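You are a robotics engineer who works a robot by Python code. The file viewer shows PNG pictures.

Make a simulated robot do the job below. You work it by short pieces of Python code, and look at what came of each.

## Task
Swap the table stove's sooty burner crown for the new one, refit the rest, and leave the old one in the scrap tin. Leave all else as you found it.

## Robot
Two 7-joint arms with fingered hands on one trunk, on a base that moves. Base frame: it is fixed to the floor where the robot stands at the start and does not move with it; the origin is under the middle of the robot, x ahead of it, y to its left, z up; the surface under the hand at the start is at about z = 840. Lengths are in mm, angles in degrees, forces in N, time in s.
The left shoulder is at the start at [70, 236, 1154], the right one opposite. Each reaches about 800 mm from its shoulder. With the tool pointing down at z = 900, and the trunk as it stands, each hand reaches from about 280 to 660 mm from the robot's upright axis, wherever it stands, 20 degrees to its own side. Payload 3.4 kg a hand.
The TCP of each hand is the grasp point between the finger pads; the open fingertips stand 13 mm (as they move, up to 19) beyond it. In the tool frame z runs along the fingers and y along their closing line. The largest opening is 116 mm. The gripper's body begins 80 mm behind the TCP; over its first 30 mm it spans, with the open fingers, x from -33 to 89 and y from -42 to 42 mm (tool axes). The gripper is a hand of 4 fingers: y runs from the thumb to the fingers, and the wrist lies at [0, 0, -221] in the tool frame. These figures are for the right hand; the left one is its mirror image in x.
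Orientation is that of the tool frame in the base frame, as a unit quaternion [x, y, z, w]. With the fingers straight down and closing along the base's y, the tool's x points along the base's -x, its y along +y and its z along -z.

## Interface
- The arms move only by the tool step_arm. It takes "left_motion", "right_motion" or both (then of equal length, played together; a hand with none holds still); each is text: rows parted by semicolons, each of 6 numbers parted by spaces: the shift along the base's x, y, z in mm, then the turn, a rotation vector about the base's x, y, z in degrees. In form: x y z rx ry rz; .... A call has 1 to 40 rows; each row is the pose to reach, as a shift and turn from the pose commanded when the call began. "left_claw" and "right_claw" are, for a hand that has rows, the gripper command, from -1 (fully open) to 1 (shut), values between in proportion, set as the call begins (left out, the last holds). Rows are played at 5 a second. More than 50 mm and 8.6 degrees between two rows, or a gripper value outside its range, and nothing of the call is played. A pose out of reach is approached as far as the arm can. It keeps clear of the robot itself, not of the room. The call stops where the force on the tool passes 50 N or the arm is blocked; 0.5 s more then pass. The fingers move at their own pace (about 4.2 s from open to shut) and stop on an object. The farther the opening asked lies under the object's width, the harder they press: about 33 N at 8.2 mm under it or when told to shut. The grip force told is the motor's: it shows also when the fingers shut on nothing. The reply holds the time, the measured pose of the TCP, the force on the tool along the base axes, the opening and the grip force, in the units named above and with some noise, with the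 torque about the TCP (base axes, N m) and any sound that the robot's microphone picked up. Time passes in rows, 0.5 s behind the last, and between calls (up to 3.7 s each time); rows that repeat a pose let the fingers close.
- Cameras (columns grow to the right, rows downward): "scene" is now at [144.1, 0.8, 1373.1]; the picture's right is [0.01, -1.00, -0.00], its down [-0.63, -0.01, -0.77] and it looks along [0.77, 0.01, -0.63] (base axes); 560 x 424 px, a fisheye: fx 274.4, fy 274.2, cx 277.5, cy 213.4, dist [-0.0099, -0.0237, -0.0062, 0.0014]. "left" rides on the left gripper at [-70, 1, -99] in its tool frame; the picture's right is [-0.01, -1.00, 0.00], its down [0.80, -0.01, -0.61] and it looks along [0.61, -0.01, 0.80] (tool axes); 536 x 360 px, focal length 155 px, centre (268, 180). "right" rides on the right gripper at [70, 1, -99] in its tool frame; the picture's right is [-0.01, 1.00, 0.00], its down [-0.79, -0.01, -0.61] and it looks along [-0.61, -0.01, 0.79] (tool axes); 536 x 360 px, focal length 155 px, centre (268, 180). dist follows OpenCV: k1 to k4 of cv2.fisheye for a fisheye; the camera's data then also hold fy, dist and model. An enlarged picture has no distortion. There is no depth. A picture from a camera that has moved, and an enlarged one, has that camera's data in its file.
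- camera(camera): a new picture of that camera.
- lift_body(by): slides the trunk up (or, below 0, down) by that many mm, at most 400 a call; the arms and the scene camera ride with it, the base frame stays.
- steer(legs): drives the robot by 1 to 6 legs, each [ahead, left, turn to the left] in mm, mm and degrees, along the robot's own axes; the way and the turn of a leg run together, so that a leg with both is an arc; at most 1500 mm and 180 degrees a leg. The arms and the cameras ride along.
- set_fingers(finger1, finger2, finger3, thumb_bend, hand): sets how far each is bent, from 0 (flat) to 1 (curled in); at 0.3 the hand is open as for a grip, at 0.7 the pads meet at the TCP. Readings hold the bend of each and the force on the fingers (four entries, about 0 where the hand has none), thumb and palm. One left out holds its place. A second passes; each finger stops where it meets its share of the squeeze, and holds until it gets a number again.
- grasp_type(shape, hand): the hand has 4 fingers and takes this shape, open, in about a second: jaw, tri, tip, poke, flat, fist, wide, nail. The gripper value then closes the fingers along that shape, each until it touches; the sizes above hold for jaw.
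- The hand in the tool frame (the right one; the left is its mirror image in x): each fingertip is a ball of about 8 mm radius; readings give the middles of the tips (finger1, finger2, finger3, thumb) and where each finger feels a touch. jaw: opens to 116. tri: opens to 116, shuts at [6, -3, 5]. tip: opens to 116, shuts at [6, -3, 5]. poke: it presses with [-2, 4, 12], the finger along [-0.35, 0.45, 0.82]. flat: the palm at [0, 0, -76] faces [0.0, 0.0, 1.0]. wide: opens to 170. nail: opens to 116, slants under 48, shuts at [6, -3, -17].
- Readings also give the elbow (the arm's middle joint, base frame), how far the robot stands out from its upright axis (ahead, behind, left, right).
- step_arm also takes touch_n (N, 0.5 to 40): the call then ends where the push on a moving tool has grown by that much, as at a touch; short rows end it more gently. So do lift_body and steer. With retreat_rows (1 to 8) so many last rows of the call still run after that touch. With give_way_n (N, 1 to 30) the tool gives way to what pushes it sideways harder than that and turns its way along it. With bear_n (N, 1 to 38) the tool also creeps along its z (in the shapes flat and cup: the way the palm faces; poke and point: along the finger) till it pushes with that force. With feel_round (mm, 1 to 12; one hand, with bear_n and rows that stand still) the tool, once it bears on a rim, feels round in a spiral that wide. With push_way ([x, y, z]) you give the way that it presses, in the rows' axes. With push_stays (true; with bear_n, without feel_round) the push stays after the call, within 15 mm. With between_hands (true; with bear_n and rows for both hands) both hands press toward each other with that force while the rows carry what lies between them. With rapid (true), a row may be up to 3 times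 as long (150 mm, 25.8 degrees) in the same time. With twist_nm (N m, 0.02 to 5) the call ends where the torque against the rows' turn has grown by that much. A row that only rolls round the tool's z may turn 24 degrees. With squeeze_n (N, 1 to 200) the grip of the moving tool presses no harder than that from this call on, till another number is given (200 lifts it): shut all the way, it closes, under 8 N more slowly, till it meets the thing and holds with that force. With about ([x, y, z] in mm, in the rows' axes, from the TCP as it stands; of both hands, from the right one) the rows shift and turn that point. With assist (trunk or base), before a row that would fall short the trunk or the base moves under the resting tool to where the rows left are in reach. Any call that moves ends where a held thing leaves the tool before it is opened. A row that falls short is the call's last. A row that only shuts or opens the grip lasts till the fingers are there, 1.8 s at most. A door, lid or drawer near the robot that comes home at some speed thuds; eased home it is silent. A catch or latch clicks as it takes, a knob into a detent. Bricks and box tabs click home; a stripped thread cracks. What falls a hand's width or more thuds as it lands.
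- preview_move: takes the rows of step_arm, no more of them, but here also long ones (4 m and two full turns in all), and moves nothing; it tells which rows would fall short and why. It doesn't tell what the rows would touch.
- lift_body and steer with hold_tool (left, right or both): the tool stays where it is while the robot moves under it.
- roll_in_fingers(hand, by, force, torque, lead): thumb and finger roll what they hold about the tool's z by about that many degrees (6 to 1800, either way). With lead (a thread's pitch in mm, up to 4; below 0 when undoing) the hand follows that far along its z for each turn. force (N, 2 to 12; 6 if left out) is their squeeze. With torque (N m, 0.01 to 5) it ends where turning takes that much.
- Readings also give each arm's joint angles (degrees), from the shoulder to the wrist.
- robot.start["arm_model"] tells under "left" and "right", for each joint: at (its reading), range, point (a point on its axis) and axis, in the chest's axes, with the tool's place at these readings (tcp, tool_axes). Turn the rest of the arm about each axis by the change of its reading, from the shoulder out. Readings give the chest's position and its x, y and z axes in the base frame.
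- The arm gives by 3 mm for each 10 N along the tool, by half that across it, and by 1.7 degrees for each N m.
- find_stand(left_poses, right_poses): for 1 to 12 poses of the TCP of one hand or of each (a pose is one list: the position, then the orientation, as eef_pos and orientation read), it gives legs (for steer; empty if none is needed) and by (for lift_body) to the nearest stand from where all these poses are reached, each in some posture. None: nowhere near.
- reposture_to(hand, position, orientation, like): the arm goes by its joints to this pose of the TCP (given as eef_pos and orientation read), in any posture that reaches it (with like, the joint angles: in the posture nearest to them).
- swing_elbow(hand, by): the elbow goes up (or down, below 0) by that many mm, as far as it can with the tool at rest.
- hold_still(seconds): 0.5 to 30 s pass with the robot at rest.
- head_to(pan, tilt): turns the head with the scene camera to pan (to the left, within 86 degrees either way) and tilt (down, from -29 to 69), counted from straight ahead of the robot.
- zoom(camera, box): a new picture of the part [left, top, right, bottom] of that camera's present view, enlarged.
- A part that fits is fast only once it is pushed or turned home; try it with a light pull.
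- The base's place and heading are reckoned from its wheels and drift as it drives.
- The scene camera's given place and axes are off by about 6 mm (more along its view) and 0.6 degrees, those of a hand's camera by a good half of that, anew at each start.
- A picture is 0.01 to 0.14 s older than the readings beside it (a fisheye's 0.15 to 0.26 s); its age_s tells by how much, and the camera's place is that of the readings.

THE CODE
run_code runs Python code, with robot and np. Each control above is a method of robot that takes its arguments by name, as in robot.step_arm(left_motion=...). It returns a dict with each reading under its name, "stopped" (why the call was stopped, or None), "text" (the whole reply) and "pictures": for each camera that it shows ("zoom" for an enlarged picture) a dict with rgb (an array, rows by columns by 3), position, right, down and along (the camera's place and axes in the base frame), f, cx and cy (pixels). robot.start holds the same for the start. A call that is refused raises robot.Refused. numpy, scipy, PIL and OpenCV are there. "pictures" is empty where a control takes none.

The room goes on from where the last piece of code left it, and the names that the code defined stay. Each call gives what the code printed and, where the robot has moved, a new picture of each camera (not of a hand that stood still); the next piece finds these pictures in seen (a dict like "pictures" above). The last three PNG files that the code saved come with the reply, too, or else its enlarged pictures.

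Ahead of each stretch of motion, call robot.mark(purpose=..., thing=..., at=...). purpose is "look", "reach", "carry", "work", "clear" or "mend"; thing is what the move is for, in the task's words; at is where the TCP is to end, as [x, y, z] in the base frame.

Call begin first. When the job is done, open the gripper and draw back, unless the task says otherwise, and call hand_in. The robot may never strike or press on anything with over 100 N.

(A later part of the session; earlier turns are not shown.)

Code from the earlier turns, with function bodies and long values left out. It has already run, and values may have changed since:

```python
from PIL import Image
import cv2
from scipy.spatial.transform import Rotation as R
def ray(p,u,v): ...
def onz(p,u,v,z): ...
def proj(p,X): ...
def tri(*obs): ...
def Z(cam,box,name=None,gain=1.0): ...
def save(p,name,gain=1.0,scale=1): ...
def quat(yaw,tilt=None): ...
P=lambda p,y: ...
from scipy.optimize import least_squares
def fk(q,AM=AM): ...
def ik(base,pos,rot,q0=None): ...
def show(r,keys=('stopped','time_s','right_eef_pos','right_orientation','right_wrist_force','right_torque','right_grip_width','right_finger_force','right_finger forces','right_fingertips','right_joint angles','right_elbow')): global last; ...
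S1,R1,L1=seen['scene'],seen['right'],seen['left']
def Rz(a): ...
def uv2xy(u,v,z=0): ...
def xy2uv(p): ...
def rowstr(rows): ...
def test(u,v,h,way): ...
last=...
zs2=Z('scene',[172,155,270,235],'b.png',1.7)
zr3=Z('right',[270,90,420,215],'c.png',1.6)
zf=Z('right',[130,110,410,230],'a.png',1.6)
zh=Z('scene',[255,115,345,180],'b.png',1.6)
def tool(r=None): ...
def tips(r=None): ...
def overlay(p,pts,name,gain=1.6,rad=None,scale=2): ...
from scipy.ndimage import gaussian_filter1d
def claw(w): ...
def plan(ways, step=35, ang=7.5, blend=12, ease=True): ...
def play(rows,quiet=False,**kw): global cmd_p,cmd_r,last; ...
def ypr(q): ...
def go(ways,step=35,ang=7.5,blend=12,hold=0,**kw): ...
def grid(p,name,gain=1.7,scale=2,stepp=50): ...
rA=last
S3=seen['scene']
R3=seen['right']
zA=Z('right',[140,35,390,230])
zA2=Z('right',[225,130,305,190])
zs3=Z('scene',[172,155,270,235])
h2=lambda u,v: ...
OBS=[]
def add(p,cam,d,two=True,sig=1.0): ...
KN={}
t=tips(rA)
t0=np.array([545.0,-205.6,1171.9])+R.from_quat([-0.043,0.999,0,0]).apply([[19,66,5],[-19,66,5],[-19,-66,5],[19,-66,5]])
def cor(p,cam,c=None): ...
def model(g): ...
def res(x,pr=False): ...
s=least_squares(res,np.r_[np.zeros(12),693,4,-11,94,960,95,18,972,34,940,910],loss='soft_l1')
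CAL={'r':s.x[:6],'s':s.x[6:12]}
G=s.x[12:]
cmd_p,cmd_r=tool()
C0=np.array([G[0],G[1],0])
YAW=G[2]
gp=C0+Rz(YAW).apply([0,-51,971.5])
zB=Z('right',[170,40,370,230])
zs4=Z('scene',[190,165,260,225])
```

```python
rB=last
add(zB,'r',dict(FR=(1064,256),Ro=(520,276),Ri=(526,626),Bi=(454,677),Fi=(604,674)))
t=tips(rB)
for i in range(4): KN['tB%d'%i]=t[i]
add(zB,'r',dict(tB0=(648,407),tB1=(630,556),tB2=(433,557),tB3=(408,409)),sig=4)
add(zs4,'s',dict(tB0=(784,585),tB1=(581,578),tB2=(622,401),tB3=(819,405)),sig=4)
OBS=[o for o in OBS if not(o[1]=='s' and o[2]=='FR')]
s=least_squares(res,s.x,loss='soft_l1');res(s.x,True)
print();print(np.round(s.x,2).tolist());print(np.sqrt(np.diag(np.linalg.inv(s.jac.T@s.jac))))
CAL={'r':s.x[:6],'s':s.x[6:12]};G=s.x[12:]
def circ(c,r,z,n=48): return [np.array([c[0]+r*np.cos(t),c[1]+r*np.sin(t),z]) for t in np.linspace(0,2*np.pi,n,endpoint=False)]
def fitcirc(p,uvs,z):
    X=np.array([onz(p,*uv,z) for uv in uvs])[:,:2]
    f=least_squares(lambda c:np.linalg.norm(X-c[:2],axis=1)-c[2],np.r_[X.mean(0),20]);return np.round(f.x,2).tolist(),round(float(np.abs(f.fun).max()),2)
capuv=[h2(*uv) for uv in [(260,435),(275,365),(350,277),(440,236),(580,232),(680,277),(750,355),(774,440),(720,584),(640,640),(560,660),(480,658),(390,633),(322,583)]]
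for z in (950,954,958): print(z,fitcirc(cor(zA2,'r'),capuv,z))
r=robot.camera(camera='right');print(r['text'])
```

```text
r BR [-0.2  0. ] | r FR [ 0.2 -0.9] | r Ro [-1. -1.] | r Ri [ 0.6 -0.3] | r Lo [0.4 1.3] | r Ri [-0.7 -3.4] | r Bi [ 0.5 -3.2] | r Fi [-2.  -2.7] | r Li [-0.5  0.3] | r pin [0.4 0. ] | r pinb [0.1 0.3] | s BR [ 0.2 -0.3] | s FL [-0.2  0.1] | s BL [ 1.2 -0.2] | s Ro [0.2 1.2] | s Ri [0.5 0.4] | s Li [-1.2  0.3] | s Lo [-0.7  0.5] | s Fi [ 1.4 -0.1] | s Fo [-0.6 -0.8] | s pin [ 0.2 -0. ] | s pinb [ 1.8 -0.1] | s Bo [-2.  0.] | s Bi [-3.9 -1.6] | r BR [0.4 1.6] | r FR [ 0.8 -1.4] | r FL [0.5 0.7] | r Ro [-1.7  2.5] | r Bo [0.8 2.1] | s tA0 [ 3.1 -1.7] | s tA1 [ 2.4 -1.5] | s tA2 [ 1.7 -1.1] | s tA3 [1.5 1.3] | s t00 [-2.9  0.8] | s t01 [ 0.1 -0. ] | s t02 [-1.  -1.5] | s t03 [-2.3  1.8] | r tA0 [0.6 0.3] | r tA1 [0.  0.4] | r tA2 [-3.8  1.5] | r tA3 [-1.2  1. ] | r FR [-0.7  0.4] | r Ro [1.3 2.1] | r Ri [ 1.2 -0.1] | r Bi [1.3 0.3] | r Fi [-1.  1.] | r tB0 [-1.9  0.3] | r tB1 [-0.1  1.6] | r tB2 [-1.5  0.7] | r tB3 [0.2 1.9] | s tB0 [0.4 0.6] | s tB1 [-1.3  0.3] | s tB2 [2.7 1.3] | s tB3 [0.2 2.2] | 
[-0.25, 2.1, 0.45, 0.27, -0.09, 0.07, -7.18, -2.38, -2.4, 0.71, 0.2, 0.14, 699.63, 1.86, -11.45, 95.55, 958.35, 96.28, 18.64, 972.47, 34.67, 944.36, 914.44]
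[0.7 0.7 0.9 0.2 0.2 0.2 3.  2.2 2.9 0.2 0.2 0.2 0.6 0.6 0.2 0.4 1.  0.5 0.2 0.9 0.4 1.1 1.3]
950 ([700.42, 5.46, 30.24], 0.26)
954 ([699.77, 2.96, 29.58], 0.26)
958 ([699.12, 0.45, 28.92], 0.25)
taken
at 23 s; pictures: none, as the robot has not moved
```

```python
r=play(np.zeros((2,6)),right_claw=1)
rG=last;SUP_p,SUP_r=tool()
zG=Z('right',[110,60,430,275]);grid(zG,'a.png',1.9)
zGl=Z('right',[135,80,195,120]);zGr=Z('right',[340,78,400,118])
Image.fromarray(np.hstack([(255*(z['rgb']/255.)**.5).astype(np.uint8) for z in (zGl,zGr)])).save('b.png')
```

```text
time_s: 25.5
right_eef_pos: [688.7, -48.7, 967.7]
right_orientation: [-0.633, 0.774, 0.002, -0.001]
right_wrist_force: [0.0, 0.3, -0.5]
right_mean force: [0.52, -0.19, 0.13]
right_torque: [0.06, 0.02, 0.04]
right_grip_width: 5.6
right_finger_force: 33.3
right_bend: [0.7, 0.7, 0.69, 0.68]
right_finger forces: [31.3, 30.6, 29.8, 0.1, 32.7, 0.1]
right_fingertips: [[18.6, 7.3, 4.3], [-18.8, 7.8, 4.2], [-18.9, -9.6, 4.6], [18.5, -9.1, 3.0]]
right_touch: [[18.7, 3.0, 4.2], [-19.0, 2.6, 3.7], [-18.6, -5.4, 4.0], [18.7, -5.3, 2.7]]
right_joint angles: [59.7, 50.9, -59.4, 62.4, -109.1, 86.7, 62.0]
right_elbow: [475.8, -268.4, 1219.0]
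right joints allow a turn about the tool's z of: [110.0, -230.0]
robot x, y, heading: [0.9, -124.9, 43.3]
chest position: [2.8, -119.7, 1301.8]
stops so far: 1
cmd [689.5 -48.4 971.5] ypr [78.55, -0.06, 0.25]
at 26 s; pictures: scene, right, a.png, b.png
```

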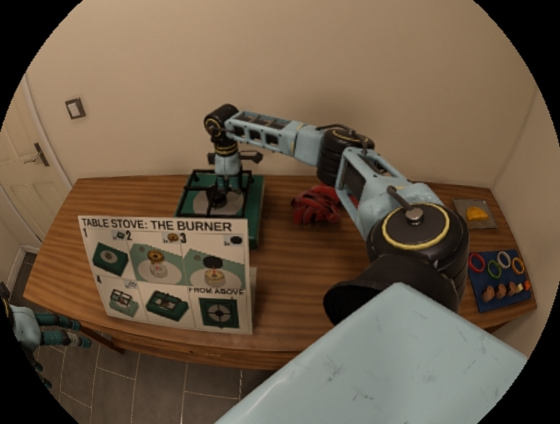

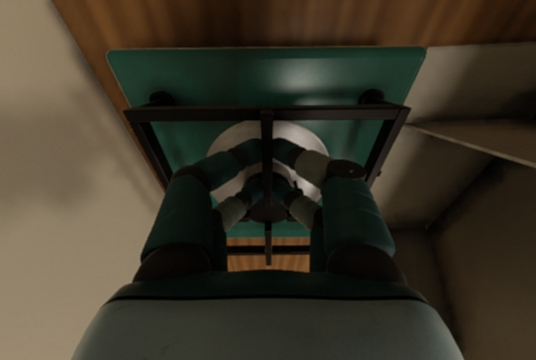

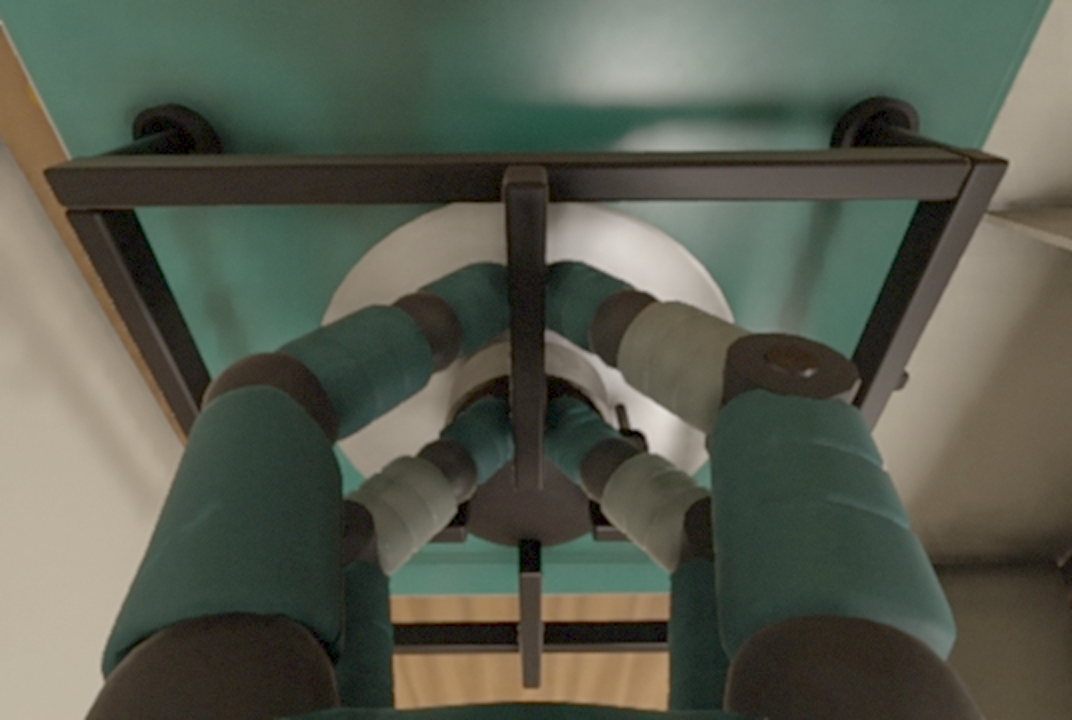

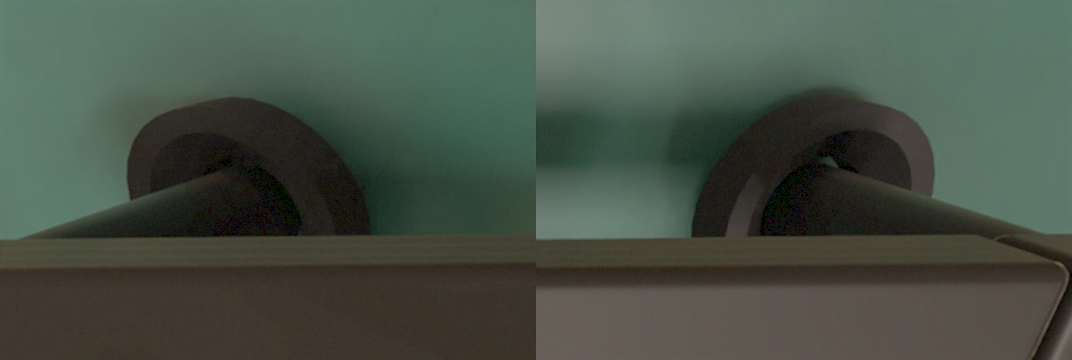

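```python
RG=seen['right']
cmd_p=np.array([689.0,-48.6,968.5])
SUPcmd=(cmd_p.copy(),cmd_r)
Sc=cor(S3,'s')
print('red',[onz(cor(zf,'r'),*h2(*uv),850) for uv in [(497,210),(310,180),(185,153),(490,300)]])
print('card foot',onz(cor(zf,'r'),*h2(720,10),842),'stove corner',onz(cor(zf,'r'),*h2(695,108),840))
print('yellow',[onz(cor(S1,'s'),*uv,850) for uv in [(386,280),(388,266),(420,261),(400,290)]])
print('card TR',tri((cor(zs3,'s'),*h2(882,831)),(cor(R1,'r'),418,49)))
robot.mark(purpose='carry',thing='pan support',at=[492,-300,895])
r=go([(cmd_p+[0,0,62],cmd_r)],step=14)
zG2=Z('right',[110,60,430,275]);grid(zG2,'a.png',1.9)
zs5=Z('scene',[165,135,275,235]);grid(zs5,'b.png',1.8)
```

```text
red [array([ 627.9, -221.9,  850. ]), array([ 616.2, -353.3,  850. ]), array([ 604.2, -435.5,  850. ]), array([ 700.6, -224.5,  850. ])]
card foot [497.6 -91.5 842. ] stove corner [552.9 -92.9 840. ]
yellow [array([ 383.7, -368. ,  850. ]), array([ 422.3, -389.2,  850. ]), array([ 412.6, -497.6,  850. ]), array([ 345.4, -398.3,  850. ])]
card TR (array([ 457.6,  -84.5, 1105.3]), [0.3, 0.3])
time_s: 27.4
right_eef_pos: [687.0, -48.8, 1030.9]
right_orientation: [-0.633, 0.774, -0.003, -0.006]
right_wrist_force: [0.0, -0.3, -7.5]
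right_torque: [-0.38, 0.07, 0.02]
right_grip_width: 5.6
right_finger_force: 33.4
right_bend: [0.7, 0.7, 0.69, 0.68]
right_finger forces: [32.9, 28.5, 28.0, 0.0, 33.4, 0.0]
right_fingertips: [[18.6, 7.3, 4.3], [-18.8, 7.8, 4.2], [-18.9, -9.6, 4.6], [18.5, -9.1, 3.0]]
right_touch: [[18.7, 3.8, 3.9], [-18.7, 3.2, 3.6], [-19.8, -5.0, 4.6], [18.7, -5.4, 2.4]]
right_joint angles: [65.2, 53.3, -58.1, 67.1, -108.2, 95.2, 64.1]
right_elbow: [475.9, -275.9, 1240.1]
right joints allow a turn about the tool's z of: [110.0, -230.0]
robot x, y, heading: [0.9, -124.9, 43.3]
chest position: [3.1, -119.8, 1303.0]
stops so far: 1
cmd [ 689.   -48.6 1030.5] ypr [78.56, 0.75, 0.17]
at 27 s; pictures: scene, right, a.png, b.png
```

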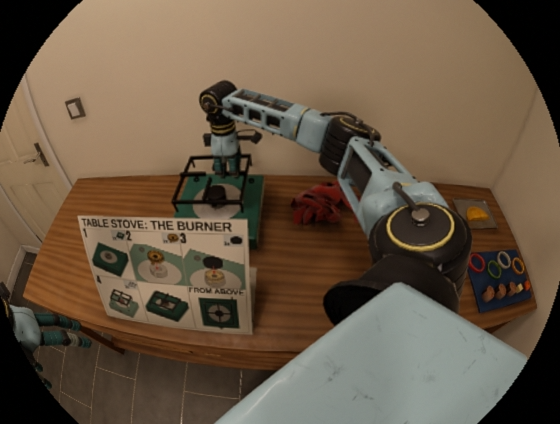

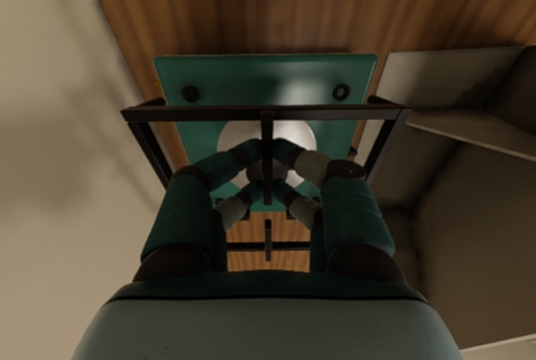

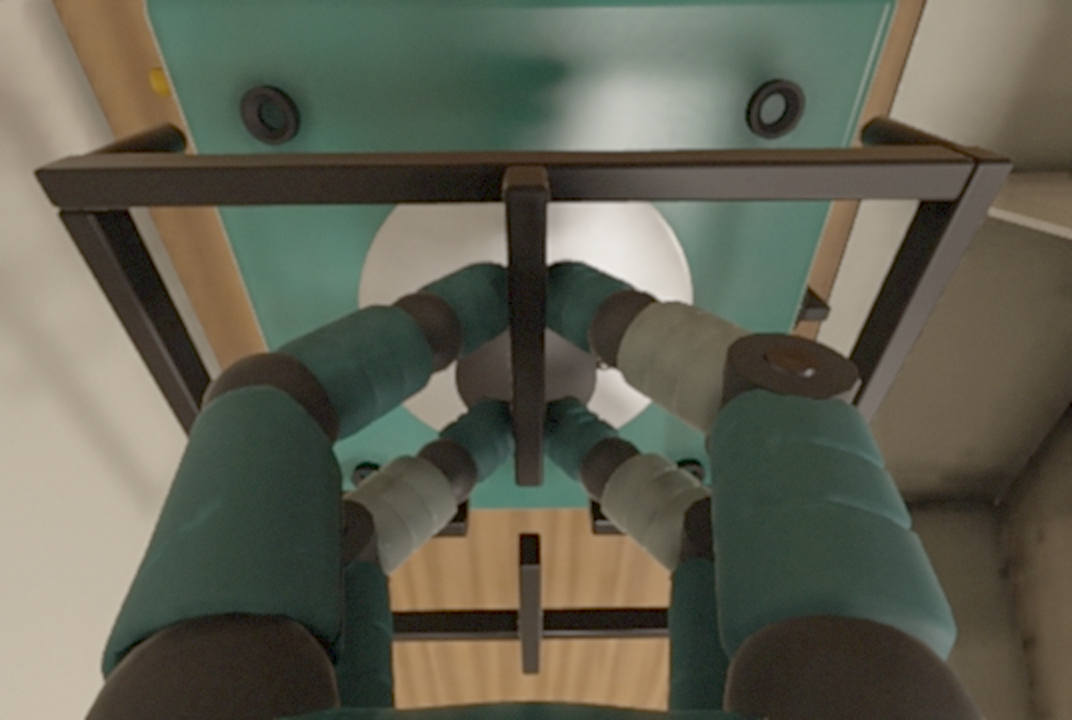

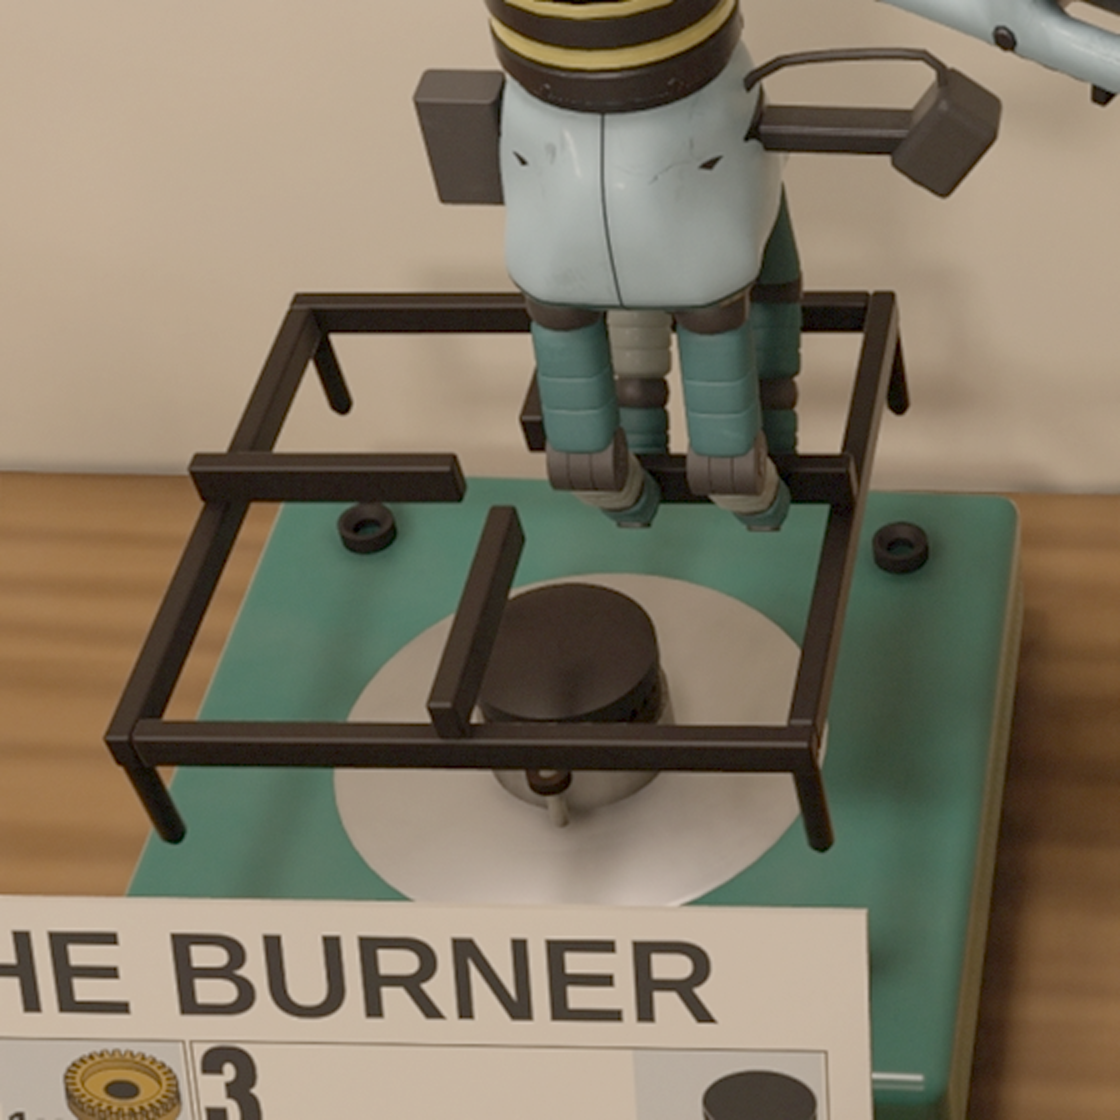

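```python
rL=last
q=cmd_r
ways=[([625,-280,1030],q),([480,-295,975],q),([468,-295,940],q),([468,-295,914],q)]
rows=plan(ways,step=32,blend=22);print(len(rows));pv=robot.preview_move(right_motion=rowstr(rows));print(pv['text'])
if 'every row' in pv['text']:
    r=play(rows)
    zG3=Z('right',[110,60,430,275]);grid(zG3,'a.png',1.9)
```

```text
17
every row is in reach
right fingertips at the last pose, as now bent (base frame): [[455.0, -313.0, 911.0], [463.0, -276.0, 911.0], [479.0, -279.0, 911.0], [472.0, -317.0, 912.0]]
time_s: 31.9
right_eef_pos: [467.1, -297.3, 914.5]
right_orientation: [-0.633, 0.774, 0.0, -0.003]
right_wrist_force: [0.0, -0.4, -8.0]
right_torque: [-0.39, 0.06, -0.02]
right_grip_width: 5.6
right_finger_force: 33.2
right_bend: [0.7, 0.7, 0.69, 0.68]
right_finger forces: [33.4, 28.3, 28.3, 0.1, 33.4, 0.0]
right_fingertips: [[18.6, 7.3, 4.3], [-18.8, 7.8, 4.2], [-18.9, -9.6, 4.6], [18.5, -9.1, 3.0]]
right_touch: [[18.6, 2.6, 4.2], [-18.6, 3.0, 4.0], [-18.9, -5.5, 4.4], [18.4, -4.6, 3.5]]
right_joint angles: [37.5, 112.6, -86.7, 127.9, -106.2, 42.8, 78.2]
right_elbow: [359.7, -467.9, 1368.5]
right joints allow a turn about the tool's z of: [90.0, -250.0]
robot x, y, heading: [0.9, -124.9, 43.3]
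chest position: [0.1, -122.0, 1303.1]
stops so far: 1
cmd [ 468. -295.  914.] ypr [78.56, 0.27, 0.22]
at 32 s; pictures: scene, right, a.png
```

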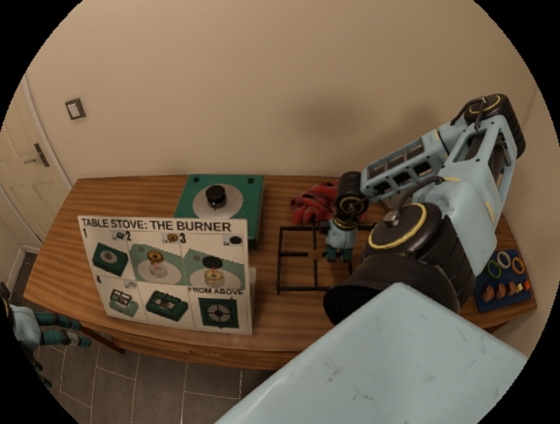

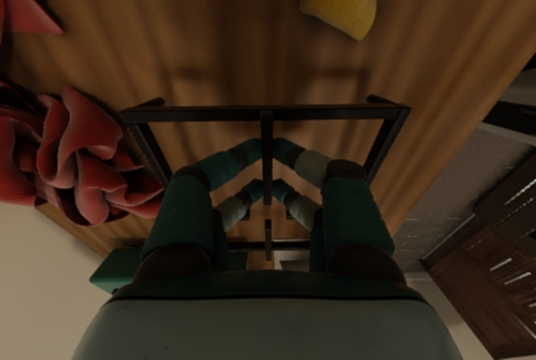

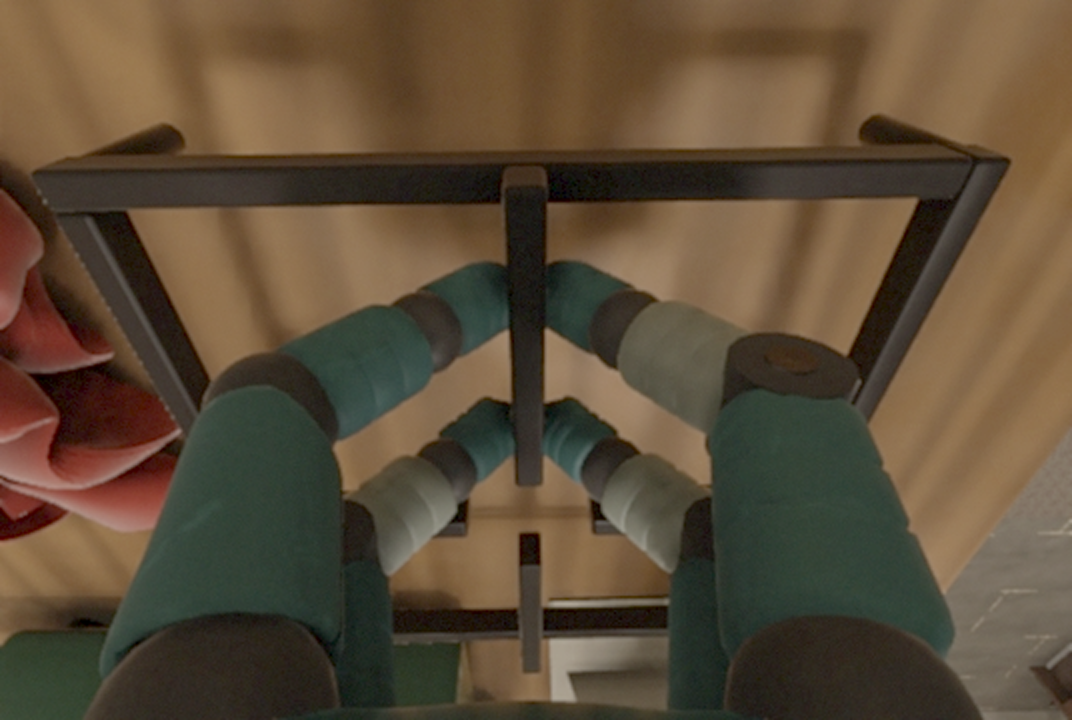

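```python
def down(d,per=3,**kw):
    n=int(np.ceil(abs(d)/per));rows=np.zeros((n,6));rows[:,2]=-np.linspace(d/n,d,n)
    return play(rows,**kw)
r=down(27,3,touch_n=6)
zG4=Z('right',[110,60,430,275]);grid(zG4,'a.png',1.9)
zs6=Z('scene',[194,175,240,218]);grid(zs6,'b.png',2.0)
```

```text
time_s: 34.2
right_eef_pos: [467.5, -295.8, 897.2]
right_orientation: [-0.633, 0.774, 0.006, 0.002]
right_wrist_force: [-0.4, 0.1, -5.6]
right_torque: [-0.12, 0.06, 0.07]
right_grip_width: 5.4
right_finger_force: 32.5
right_bend: [0.7, 0.7, 0.69, 0.68]
right_finger forces: [31.1, 30.9, 30.3, 0.1, 31.6, 0.0]
right_fingertips: [[18.6, 7.3, 4.3], [-18.8, 7.8, 4.2], [-18.9, -9.6, 4.6], [19.0, -8.8, 4.1]]
right_touch: [[19.0, 2.9, 4.6], [-18.5, 3.2, 3.8], [-19.3, -5.4, 4.4], [19.2, -5.2, 3.7]]
right_joint angles: [36.5, 109.6, -88.4, 125.1, -107.9, 39.9, 78.9]
right_elbow: [365.5, -463.2, 1355.7]
right joints allow a turn about the tool's z of: [90.0, -260.0]
robot x, y, heading: [0.9, -124.9, 43.3]
chest position: [-0.0, -122.1, 1303.0]
stops so far: 1
stopped in row 9 (right hand): the force on the tool changed by as much as was asked; the commanded pose now lies on the row's line, as far along as the tool got
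cmd [ 467.5 -295.8  897.2] ypr [78.55, -0.61, 0.39]
at 34 s; pictures: scene, right, a.png, b.png
```

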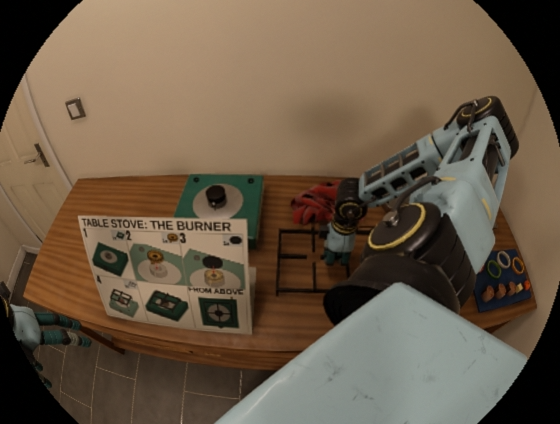

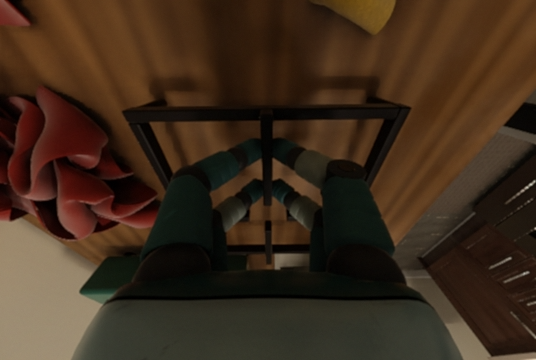

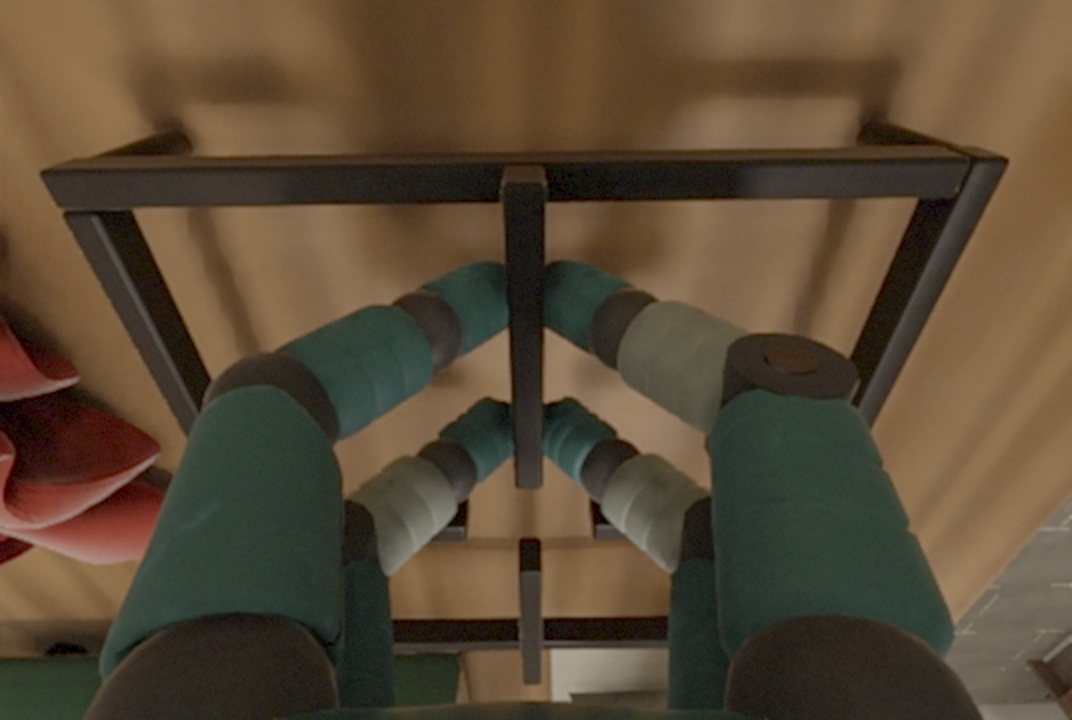

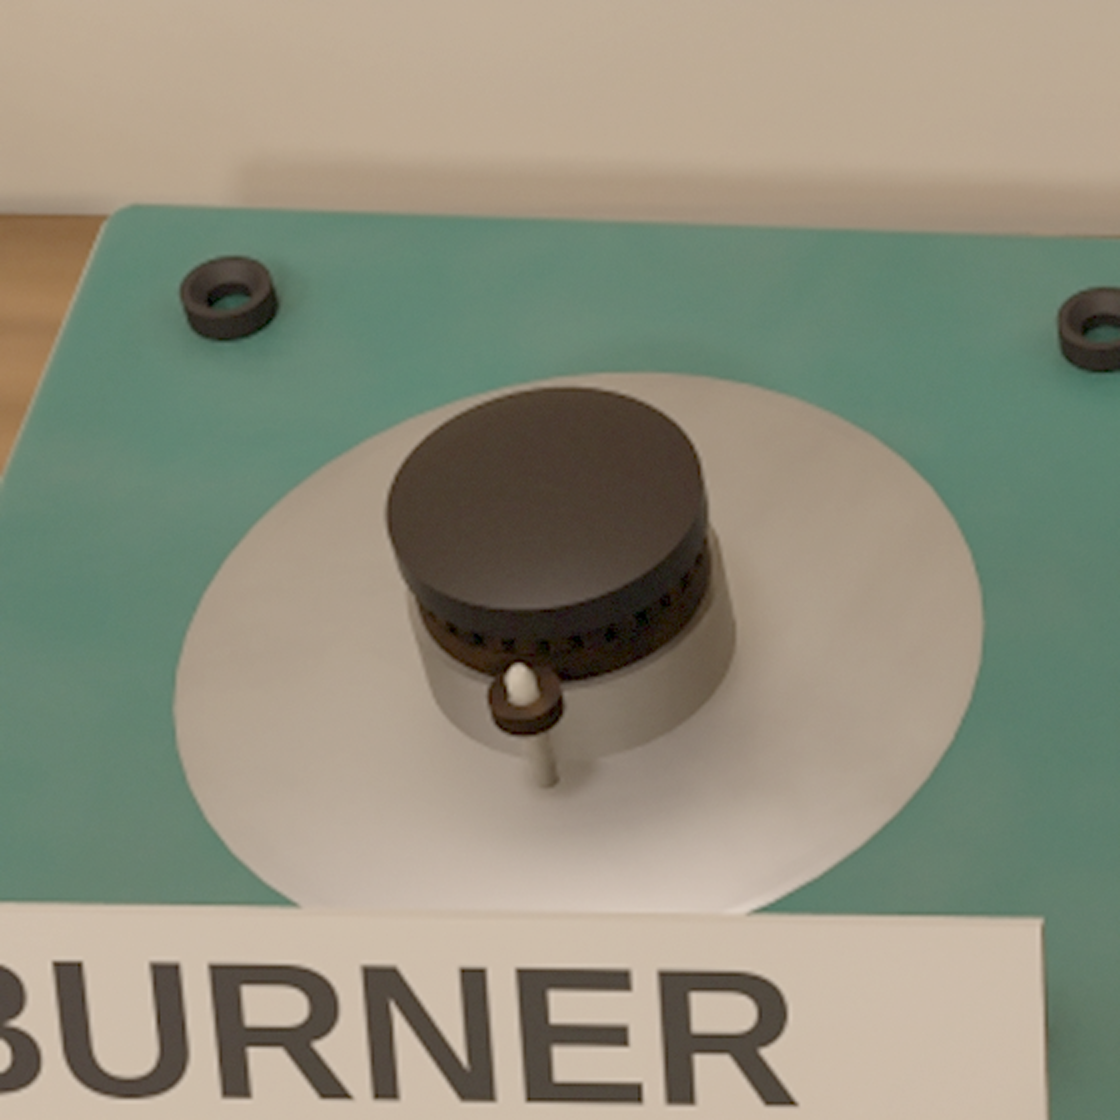

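```python
p=cor(zs6,'s')
top=[h2(*uv) for uv in [(387,515),(410,458),(480,404),(570,386),(650,405),(697,455),(700,505),(660,563),(590,600),(520,610),(440,594),(400,560)]]
for z in (952,955.5,959): print(z,fitcirc(p,top,z))
c=fitcirc(p,top,955.5)[0]
def zoncyl(p,uv,c,rad):
    o,d=ray(p,*uv);a=d[:2]@d[:2];b=2*d[:2]@(o[:2]-c[:2]);cc=(o[:2]-c[:2])@(o[:2]-c[:2])-rad**2
    t=(-b-np.sqrt(b*b-4*a*cc))/2/a;return round(float((o+t*d)[2]),1)
c=np.array(c)
print('cap bottom',zoncyl(p,h2(580,630),c,c[2]),'crown bottom',zoncyl(p,h2(590,677),c,c[2]-1.5),'base top',zoncyl(p,h2(592,682),c,c[2]),'base bottom',zoncyl(p,h2(610,752),c,c[2]))
print('crown bottom circle',fitcirc(p,[h2(*uv) for uv in [(420,615),(440,650),(480,673),(590,677),(650,650),(695,610),(711,570)]],935))
print('base bottom circle',fitcirc(p,[h2(*uv) for uv in [(433,695),(460,730),(510,754),(610,752),(680,718),(725,670),(736,630)]],914.5))
print('dish',fitcirc(p,[h2(*uv) for uv in [(175,710),(250,520),(400,415),(640,372),(850,425),(983,620),(900,810),(750,912),(300,908)]],914.5))
```

```text
952 ([702.06, 2.63, 29.69], 0.54)
955.5 ([698.41, 2.04, 29.5], 0.54)
959 ([694.75, 1.44, 29.32], 0.53)
cap bottom 948.6 crown bottom 934.3 base top 934.5 base bottom 914.7
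crown bottom circle ([697.79, 2.26, 27.97], 0.44)
base bottom circle ([699.13, 2.43, 30.0], 0.46)
dish ([698.27, 2.57, 78.38], 1.3)
at 34 s; pictures: none, as the robot has not moved
```

```python
cmd_r=SUPcmd[1]
robot.mark(purpose='clear',thing='pan support',at=[468,-295,960])
r=play(np.array([[0,0,-1.5,0,0,0]]*2),right_claw=claw(30),quiet=True);print(r['right_eef_pos'],r['right_grip_width'],r['right_wrist_force'],ypr(tool()[1]))
rT=last;SUPT=tool();zT=Z('right',[110,60,430,275]);zT2=Z('right',[170,40,370,230])
cmd_p=tool()[0]
if r['right_grip_width']>24:
    B=np.array([699.4,2.0,0])
    robot.mark(purpose='reach',thing='burner cap',at=[699.4,2,957])
    q=cmd_r
    r=go([(cmd_p+[0,0,55],q),([610,-200,1005],q),([690,-15,1010],q),(B+[0,0,988],q)],step=36,blend=14,right_claw=claw(66))
    zC=Z('right',[200,110,335,200]);grid(zC,'a.png',1.9)
    zs7=Z('scene',[190,165,250,220]);grid(zs7,'b.png',2.0)
    grid(zT,'c.png',1.9)
```

```text
[466.6, -295.1, 895.0] 31.4 [0.7, 0.8, 0.2] [78.72, -0.02, -0.16]
time_s: 39.5
right_eef_pos: [698.9, 0.3, 988.9]
right_orientation: [-0.633, 0.774, 0.001, -0.002]
right_wrist_force: [0.0, 0.1, 1.0]
right_torque: [0.0, -0.01, 0.01]
right_grip_width: 64.7
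right_finger_force: 0.0
right_bend: [0.48, 0.47, 0.47, 0.48]
right_finger forces: [0.1, 0.0, 0.0, 0.0, 0.0, 0.0]
right_fingertips: [[19.0, 40.3, 3.6], [-19.2, 41.2, 4.6], [-18.3, -41.3, 4.5], [18.5, -40.3, 3.7]]
right_joint angles: [67.6, 40.1, -62.1, 48.7, -111.2, 88.3, 59.9]
right_elbow: [472.2, -210.4, 1229.8]
right joints allow a turn about the tool's z of: [110.0, -230.0]
robot x, y, heading: [0.9, -124.9, 43.3]
chest position: [1.9, -121.1, 1305.1]
stops so far: 1
cmd [699.4   2.  988. ] ypr [78.55, 0.1, 0.23]
at 39 s; pictures: scene, right, a.png, b.png, c.png
```

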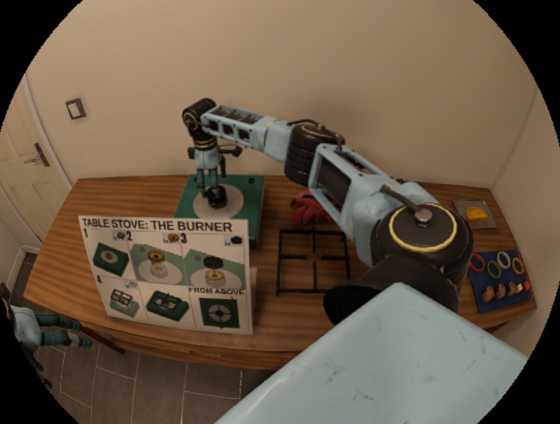

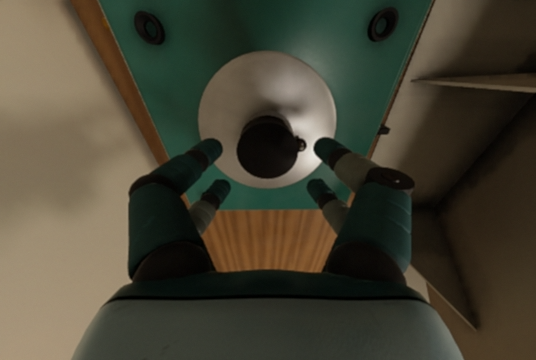

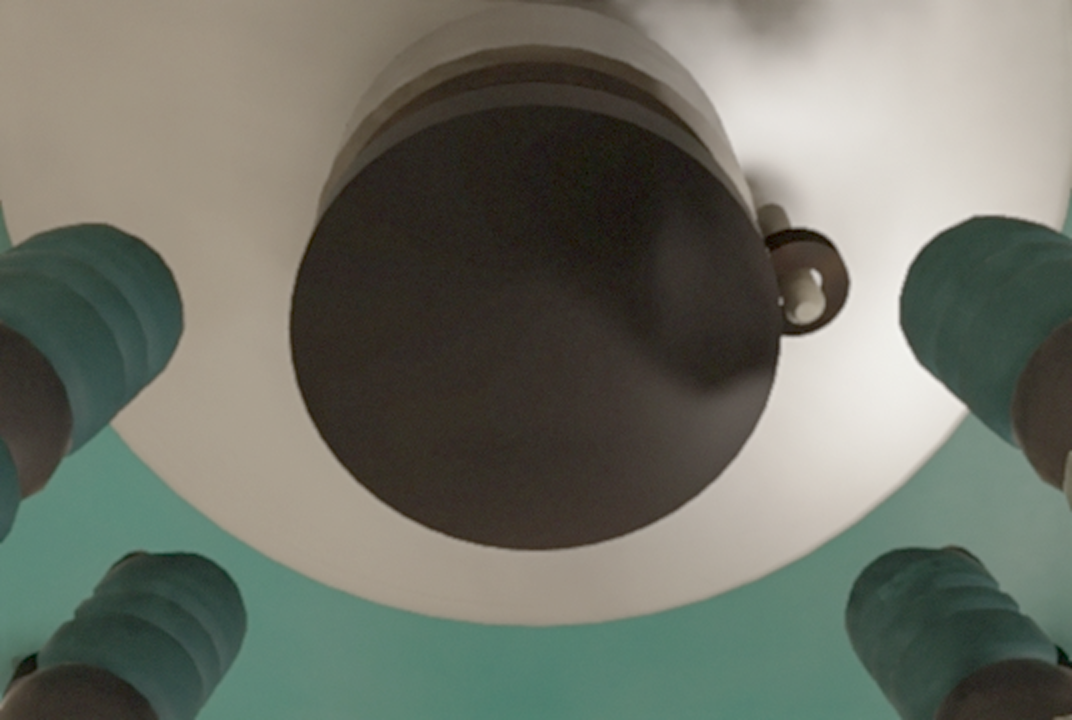

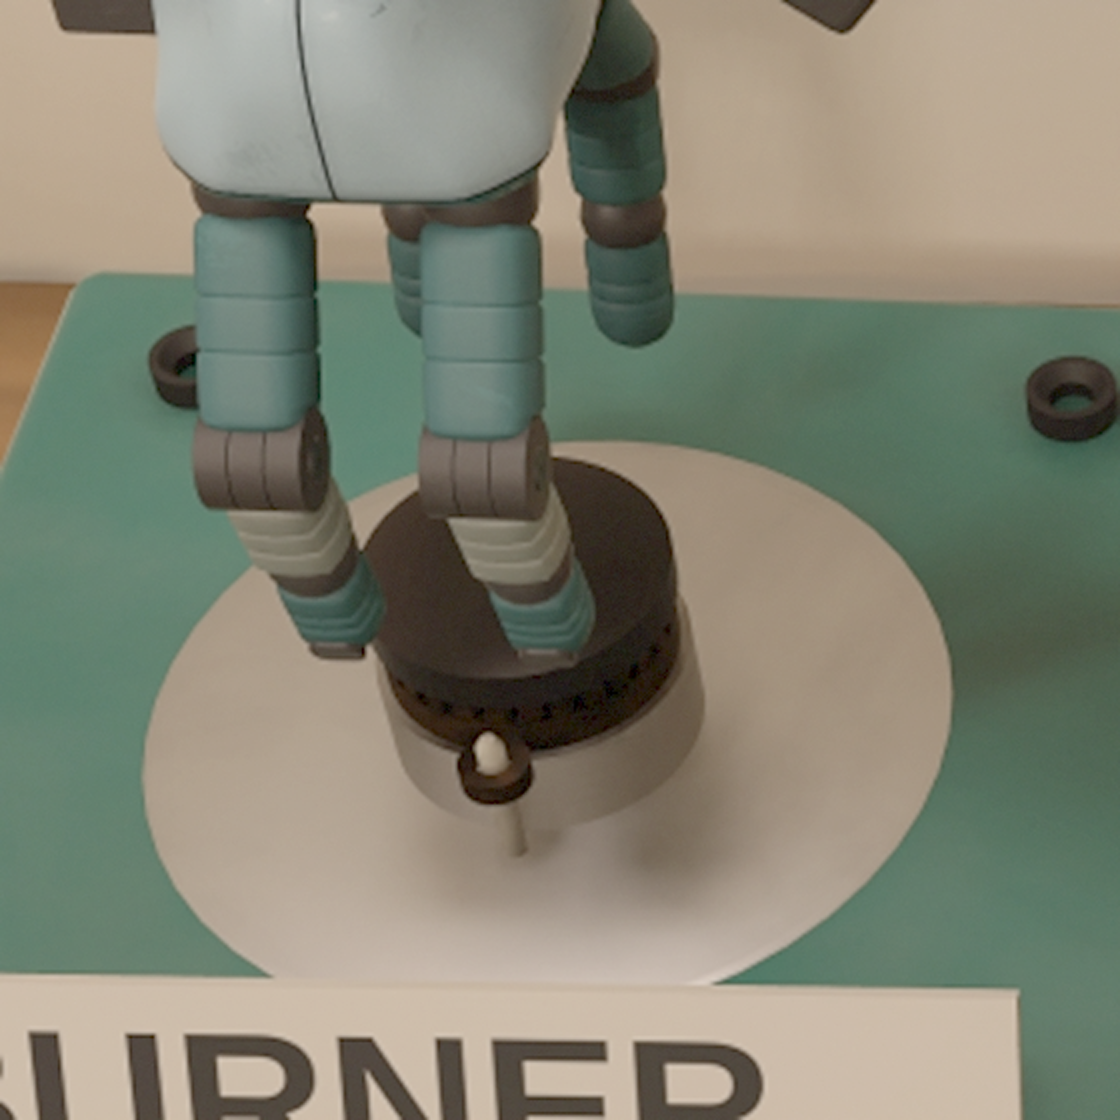

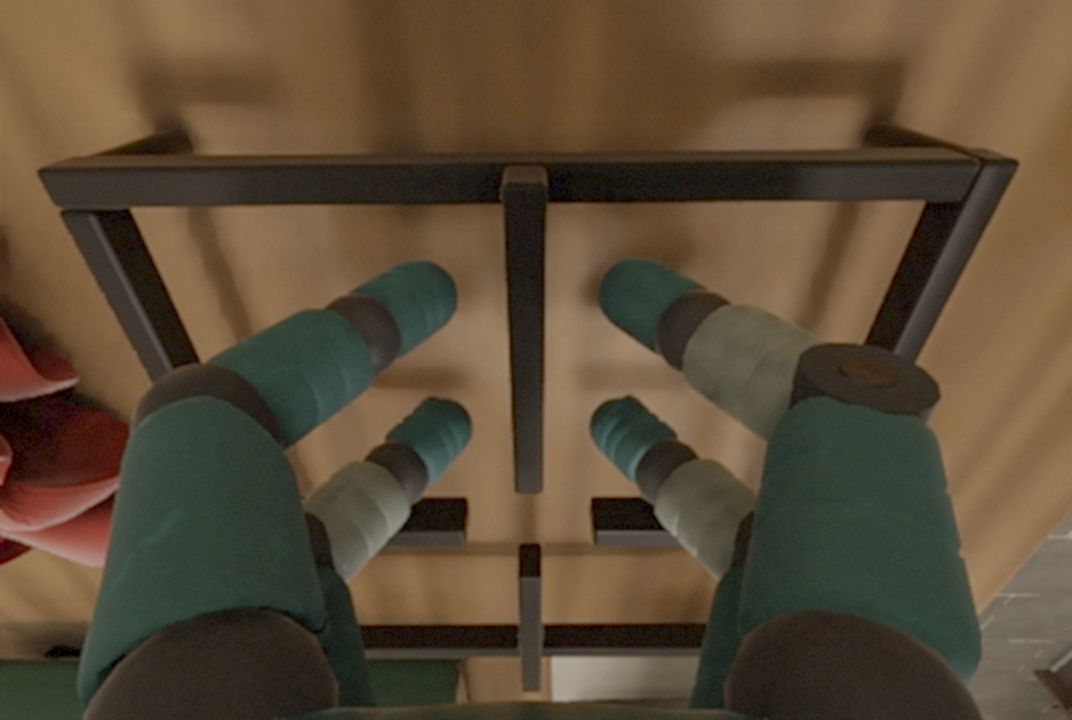

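```python
from scipy.ndimage import map_coordinates,gaussian_filter
def edgepts(p,c,rad,z,angs=None,w=6,sign=0,n=72):
    g=gaussian_filter((p['rgb'].astype(float)/255)**.6,(0.8,0.8,0))
    angs=np.linspace(0,360,n,endpoint=False) if angs is None else np.array(angs,float)
    out=[]
    for a in np.radians(angs):
        e=np.array([np.cos(a),np.sin(a),0]);X=np.array([c[0],c[1],z])+rad*e
        u=proj(p,X)[0];t=proj(p,X+0.1*np.array([-e[1],e[0],0]))[0]-u;nn=np.array([t[1],-t[0]]);nn/=np.linalg.norm(nn)
        if nn@(proj(p,X+e)[0]-u)<0: nn=-nn
        ss=np.arange(-w,w+.01,.25);pp=u+ss[:,None]*nn
        if pp.min()<1 or pp[:,0].max()>g.shape[1]-2 or pp[:,1].max()>g.shape[0]-2: continue
        v=np.stack([map_coordinates(g[:,:,k],[pp[:,1],pp[:,0]],order=1) for k in range(3)],1)
        d=gaussian_filter1d(v,2,axis=0,order=1,mode='nearest')
        m=np.linalg.norm(d,axis=1) if sign==0 else sign*d.sum(1)
        out.append(pp[np.argmax(m)])
    return np.array(out)
def fitc(p,uvs,z=None,rad=None,z0=None):
    def f(x):
        zz=z if z is not None else x[2];rr=rad if rad is not None else x[2]
        X=np.array([onz(p,*uv,zz) for uv in uvs])[:,:2];return np.linalg.norm(X-x[:2],axis=1)-rr
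    X=np.array([onz(p,*uv,z if z is not None else z0) for uv in uvs])[:,:2]
    s=least_squares(f,np.r_[X.mean(0),20 if z is not None else z0],loss='soft_l1',f_scale=.2)
    s=least_squares(f,s.x,loss='cauchy',f_scale=.2)
    return np.round(s.x,2).tolist(),round(float(np.median(np.abs(s.fun))),2)
rC=last;RC=seen['right']
p=cor(zC,'r')
man=[h2(*uv) for uv in [(290,325),(340,190),(440,120),(540,105),(660,135),(750,220),(780,330),(740,450),(640,528),(540,550),(420,522),(325,435)]]
c,_=fitc(p,man,z=955.5);e=edgepts(p,c,c[2],955.5,w=3,sign=1)
for z in (953,955.5,958): print('cap',z,fitc(p,e,z=z))
zD=Z('right',[120,0,420,200]);pd_=cor(zD,'r')
e2=edgepts(pd_,[699.4,2],78.2,914.5,w=7,sign=-1)
for z in (912,914.5,917): print('dish',z,fitc(pd_,e2,z=z))
print('pin',onz(p,*h2(805,313),944.4),onz(p,*h2(773,217),914.5))
overlay(pd_,circ(c,c[2],955.5)+circ(c,78.2,914.5)+sum([circ(B+Rz(YAW).apply([a,-91,0]),9,920,16) for a in(91,-91)],[]),'a.png',1.8)
```

```text
cap 953 ([698.54, 2.01, 29.85], 0.03)
cap 955.5 ([698.26, 0.74, 29.3], 0.03)
cap 958 ([697.98, -0.53, 28.75], 0.03)
dish 912 ([698.74, 0.84, 78.44], 0.12)
dish 914.5 ([698.52, -0.12, 77.33], 0.12)
dish 917 ([698.3, -1.07, 76.21], 0.12)
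pin [664.6   8.  944.4] [664.1   7.1 914.5]
at 39 s; pictures: a.png
```

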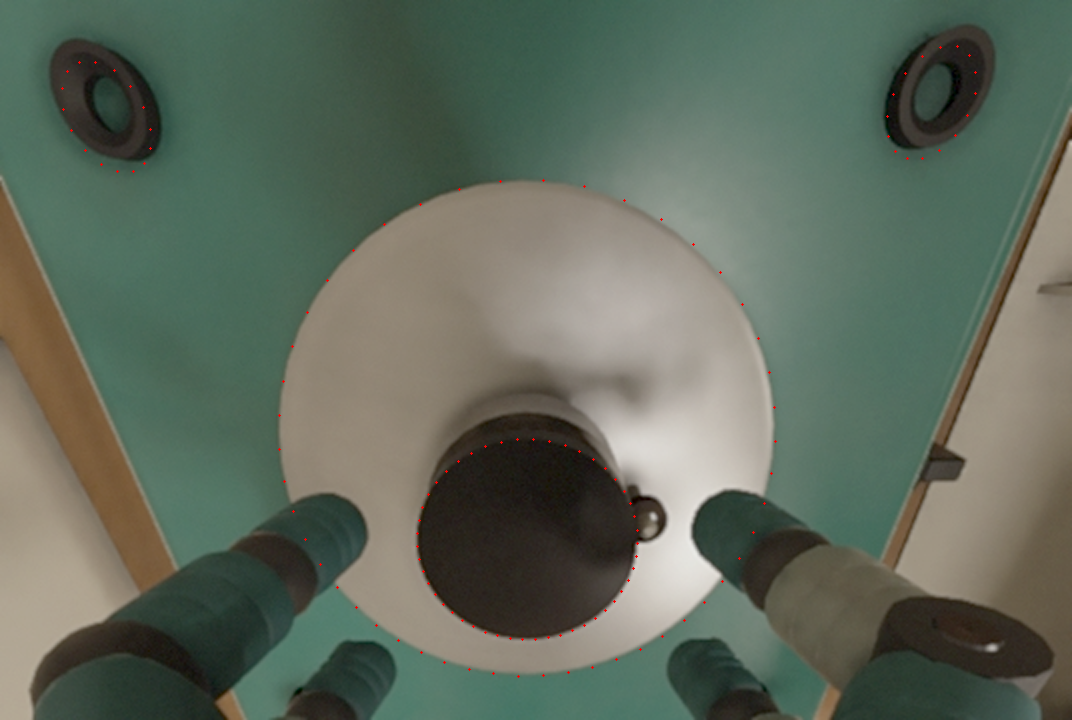

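```python
r=go([(cmd_p+[-0.5,0.7,-32.6],cmd_r)],step=10)
zC2=Z('right',[190,115,346,225]);p=cor(zC2,'r')
def fitcap(p,c0,z0,rad=29.5,angs=None,sign=1,w=8):
    c=[c0[0],c0[1],z0]
    for ww in (w,3):
        e=edgepts(p,c,rad,c[2],angs=angs,w=ww,sign=sign);c,m=fitc(p,e,rad=rad,z0=c[2])
    return np.array(c),m
def intool(X,r=None):
    P_,Q=tool(r);return np.round(Q.inv().apply(np.array(X)-P_),2).tolist()
c,m=fitcap(p,[698.4,1.2],954.6);print(c,m,intool(c))
overlay(p,circ(c,29.5,c[2]),'a.png',1.9)
zs8=Z('scene',[190,170,245,220]);grid(zs8,'b.png',2.0)
```

```text
time_s: 41.1
right_eef_pos: [698.4, 1.4, 953.9]
right_orientation: [-0.633, 0.774, 0.001, -0.002]
right_wrist_force: [-0.2, -0.3, -0.1]
right_torque: [0.01, 0.01, 0.01]
right_grip_width: 64.7
right_finger_force: 0.0
right_bend: [0.48, 0.47, 0.47, 0.48]
right_finger forces: [0.0, 0.0, 0.0, 0.0, 0.0, 0.0]
right_fingertips: [[19.0, 40.3, 3.6], [-19.2, 41.2, 4.6], [-18.3, -41.3, 4.5], [18.5, -40.3, 3.7]]
right_joint angles: [65.4, 37.6, -62.7, 44.2, -111.6, 84.1, 58.2]
right_elbow: [469.4, -203.2, 1219.1]
right joints allow a turn about the tool's z of: [110.0, -230.0]
robot x, y, heading: [0.9, -124.9, 43.3]
chest position: [1.9, -120.9, 1305.1]
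stops so far: 1
cmd [698.9   2.7 955.4] ypr [78.55, 0.1, 0.23]
[698.6   2.1 955.6] 0.01 [-0.75, -0.08, -1.7]
at 41 s; pictures: scene, right, a.png, b.png
```

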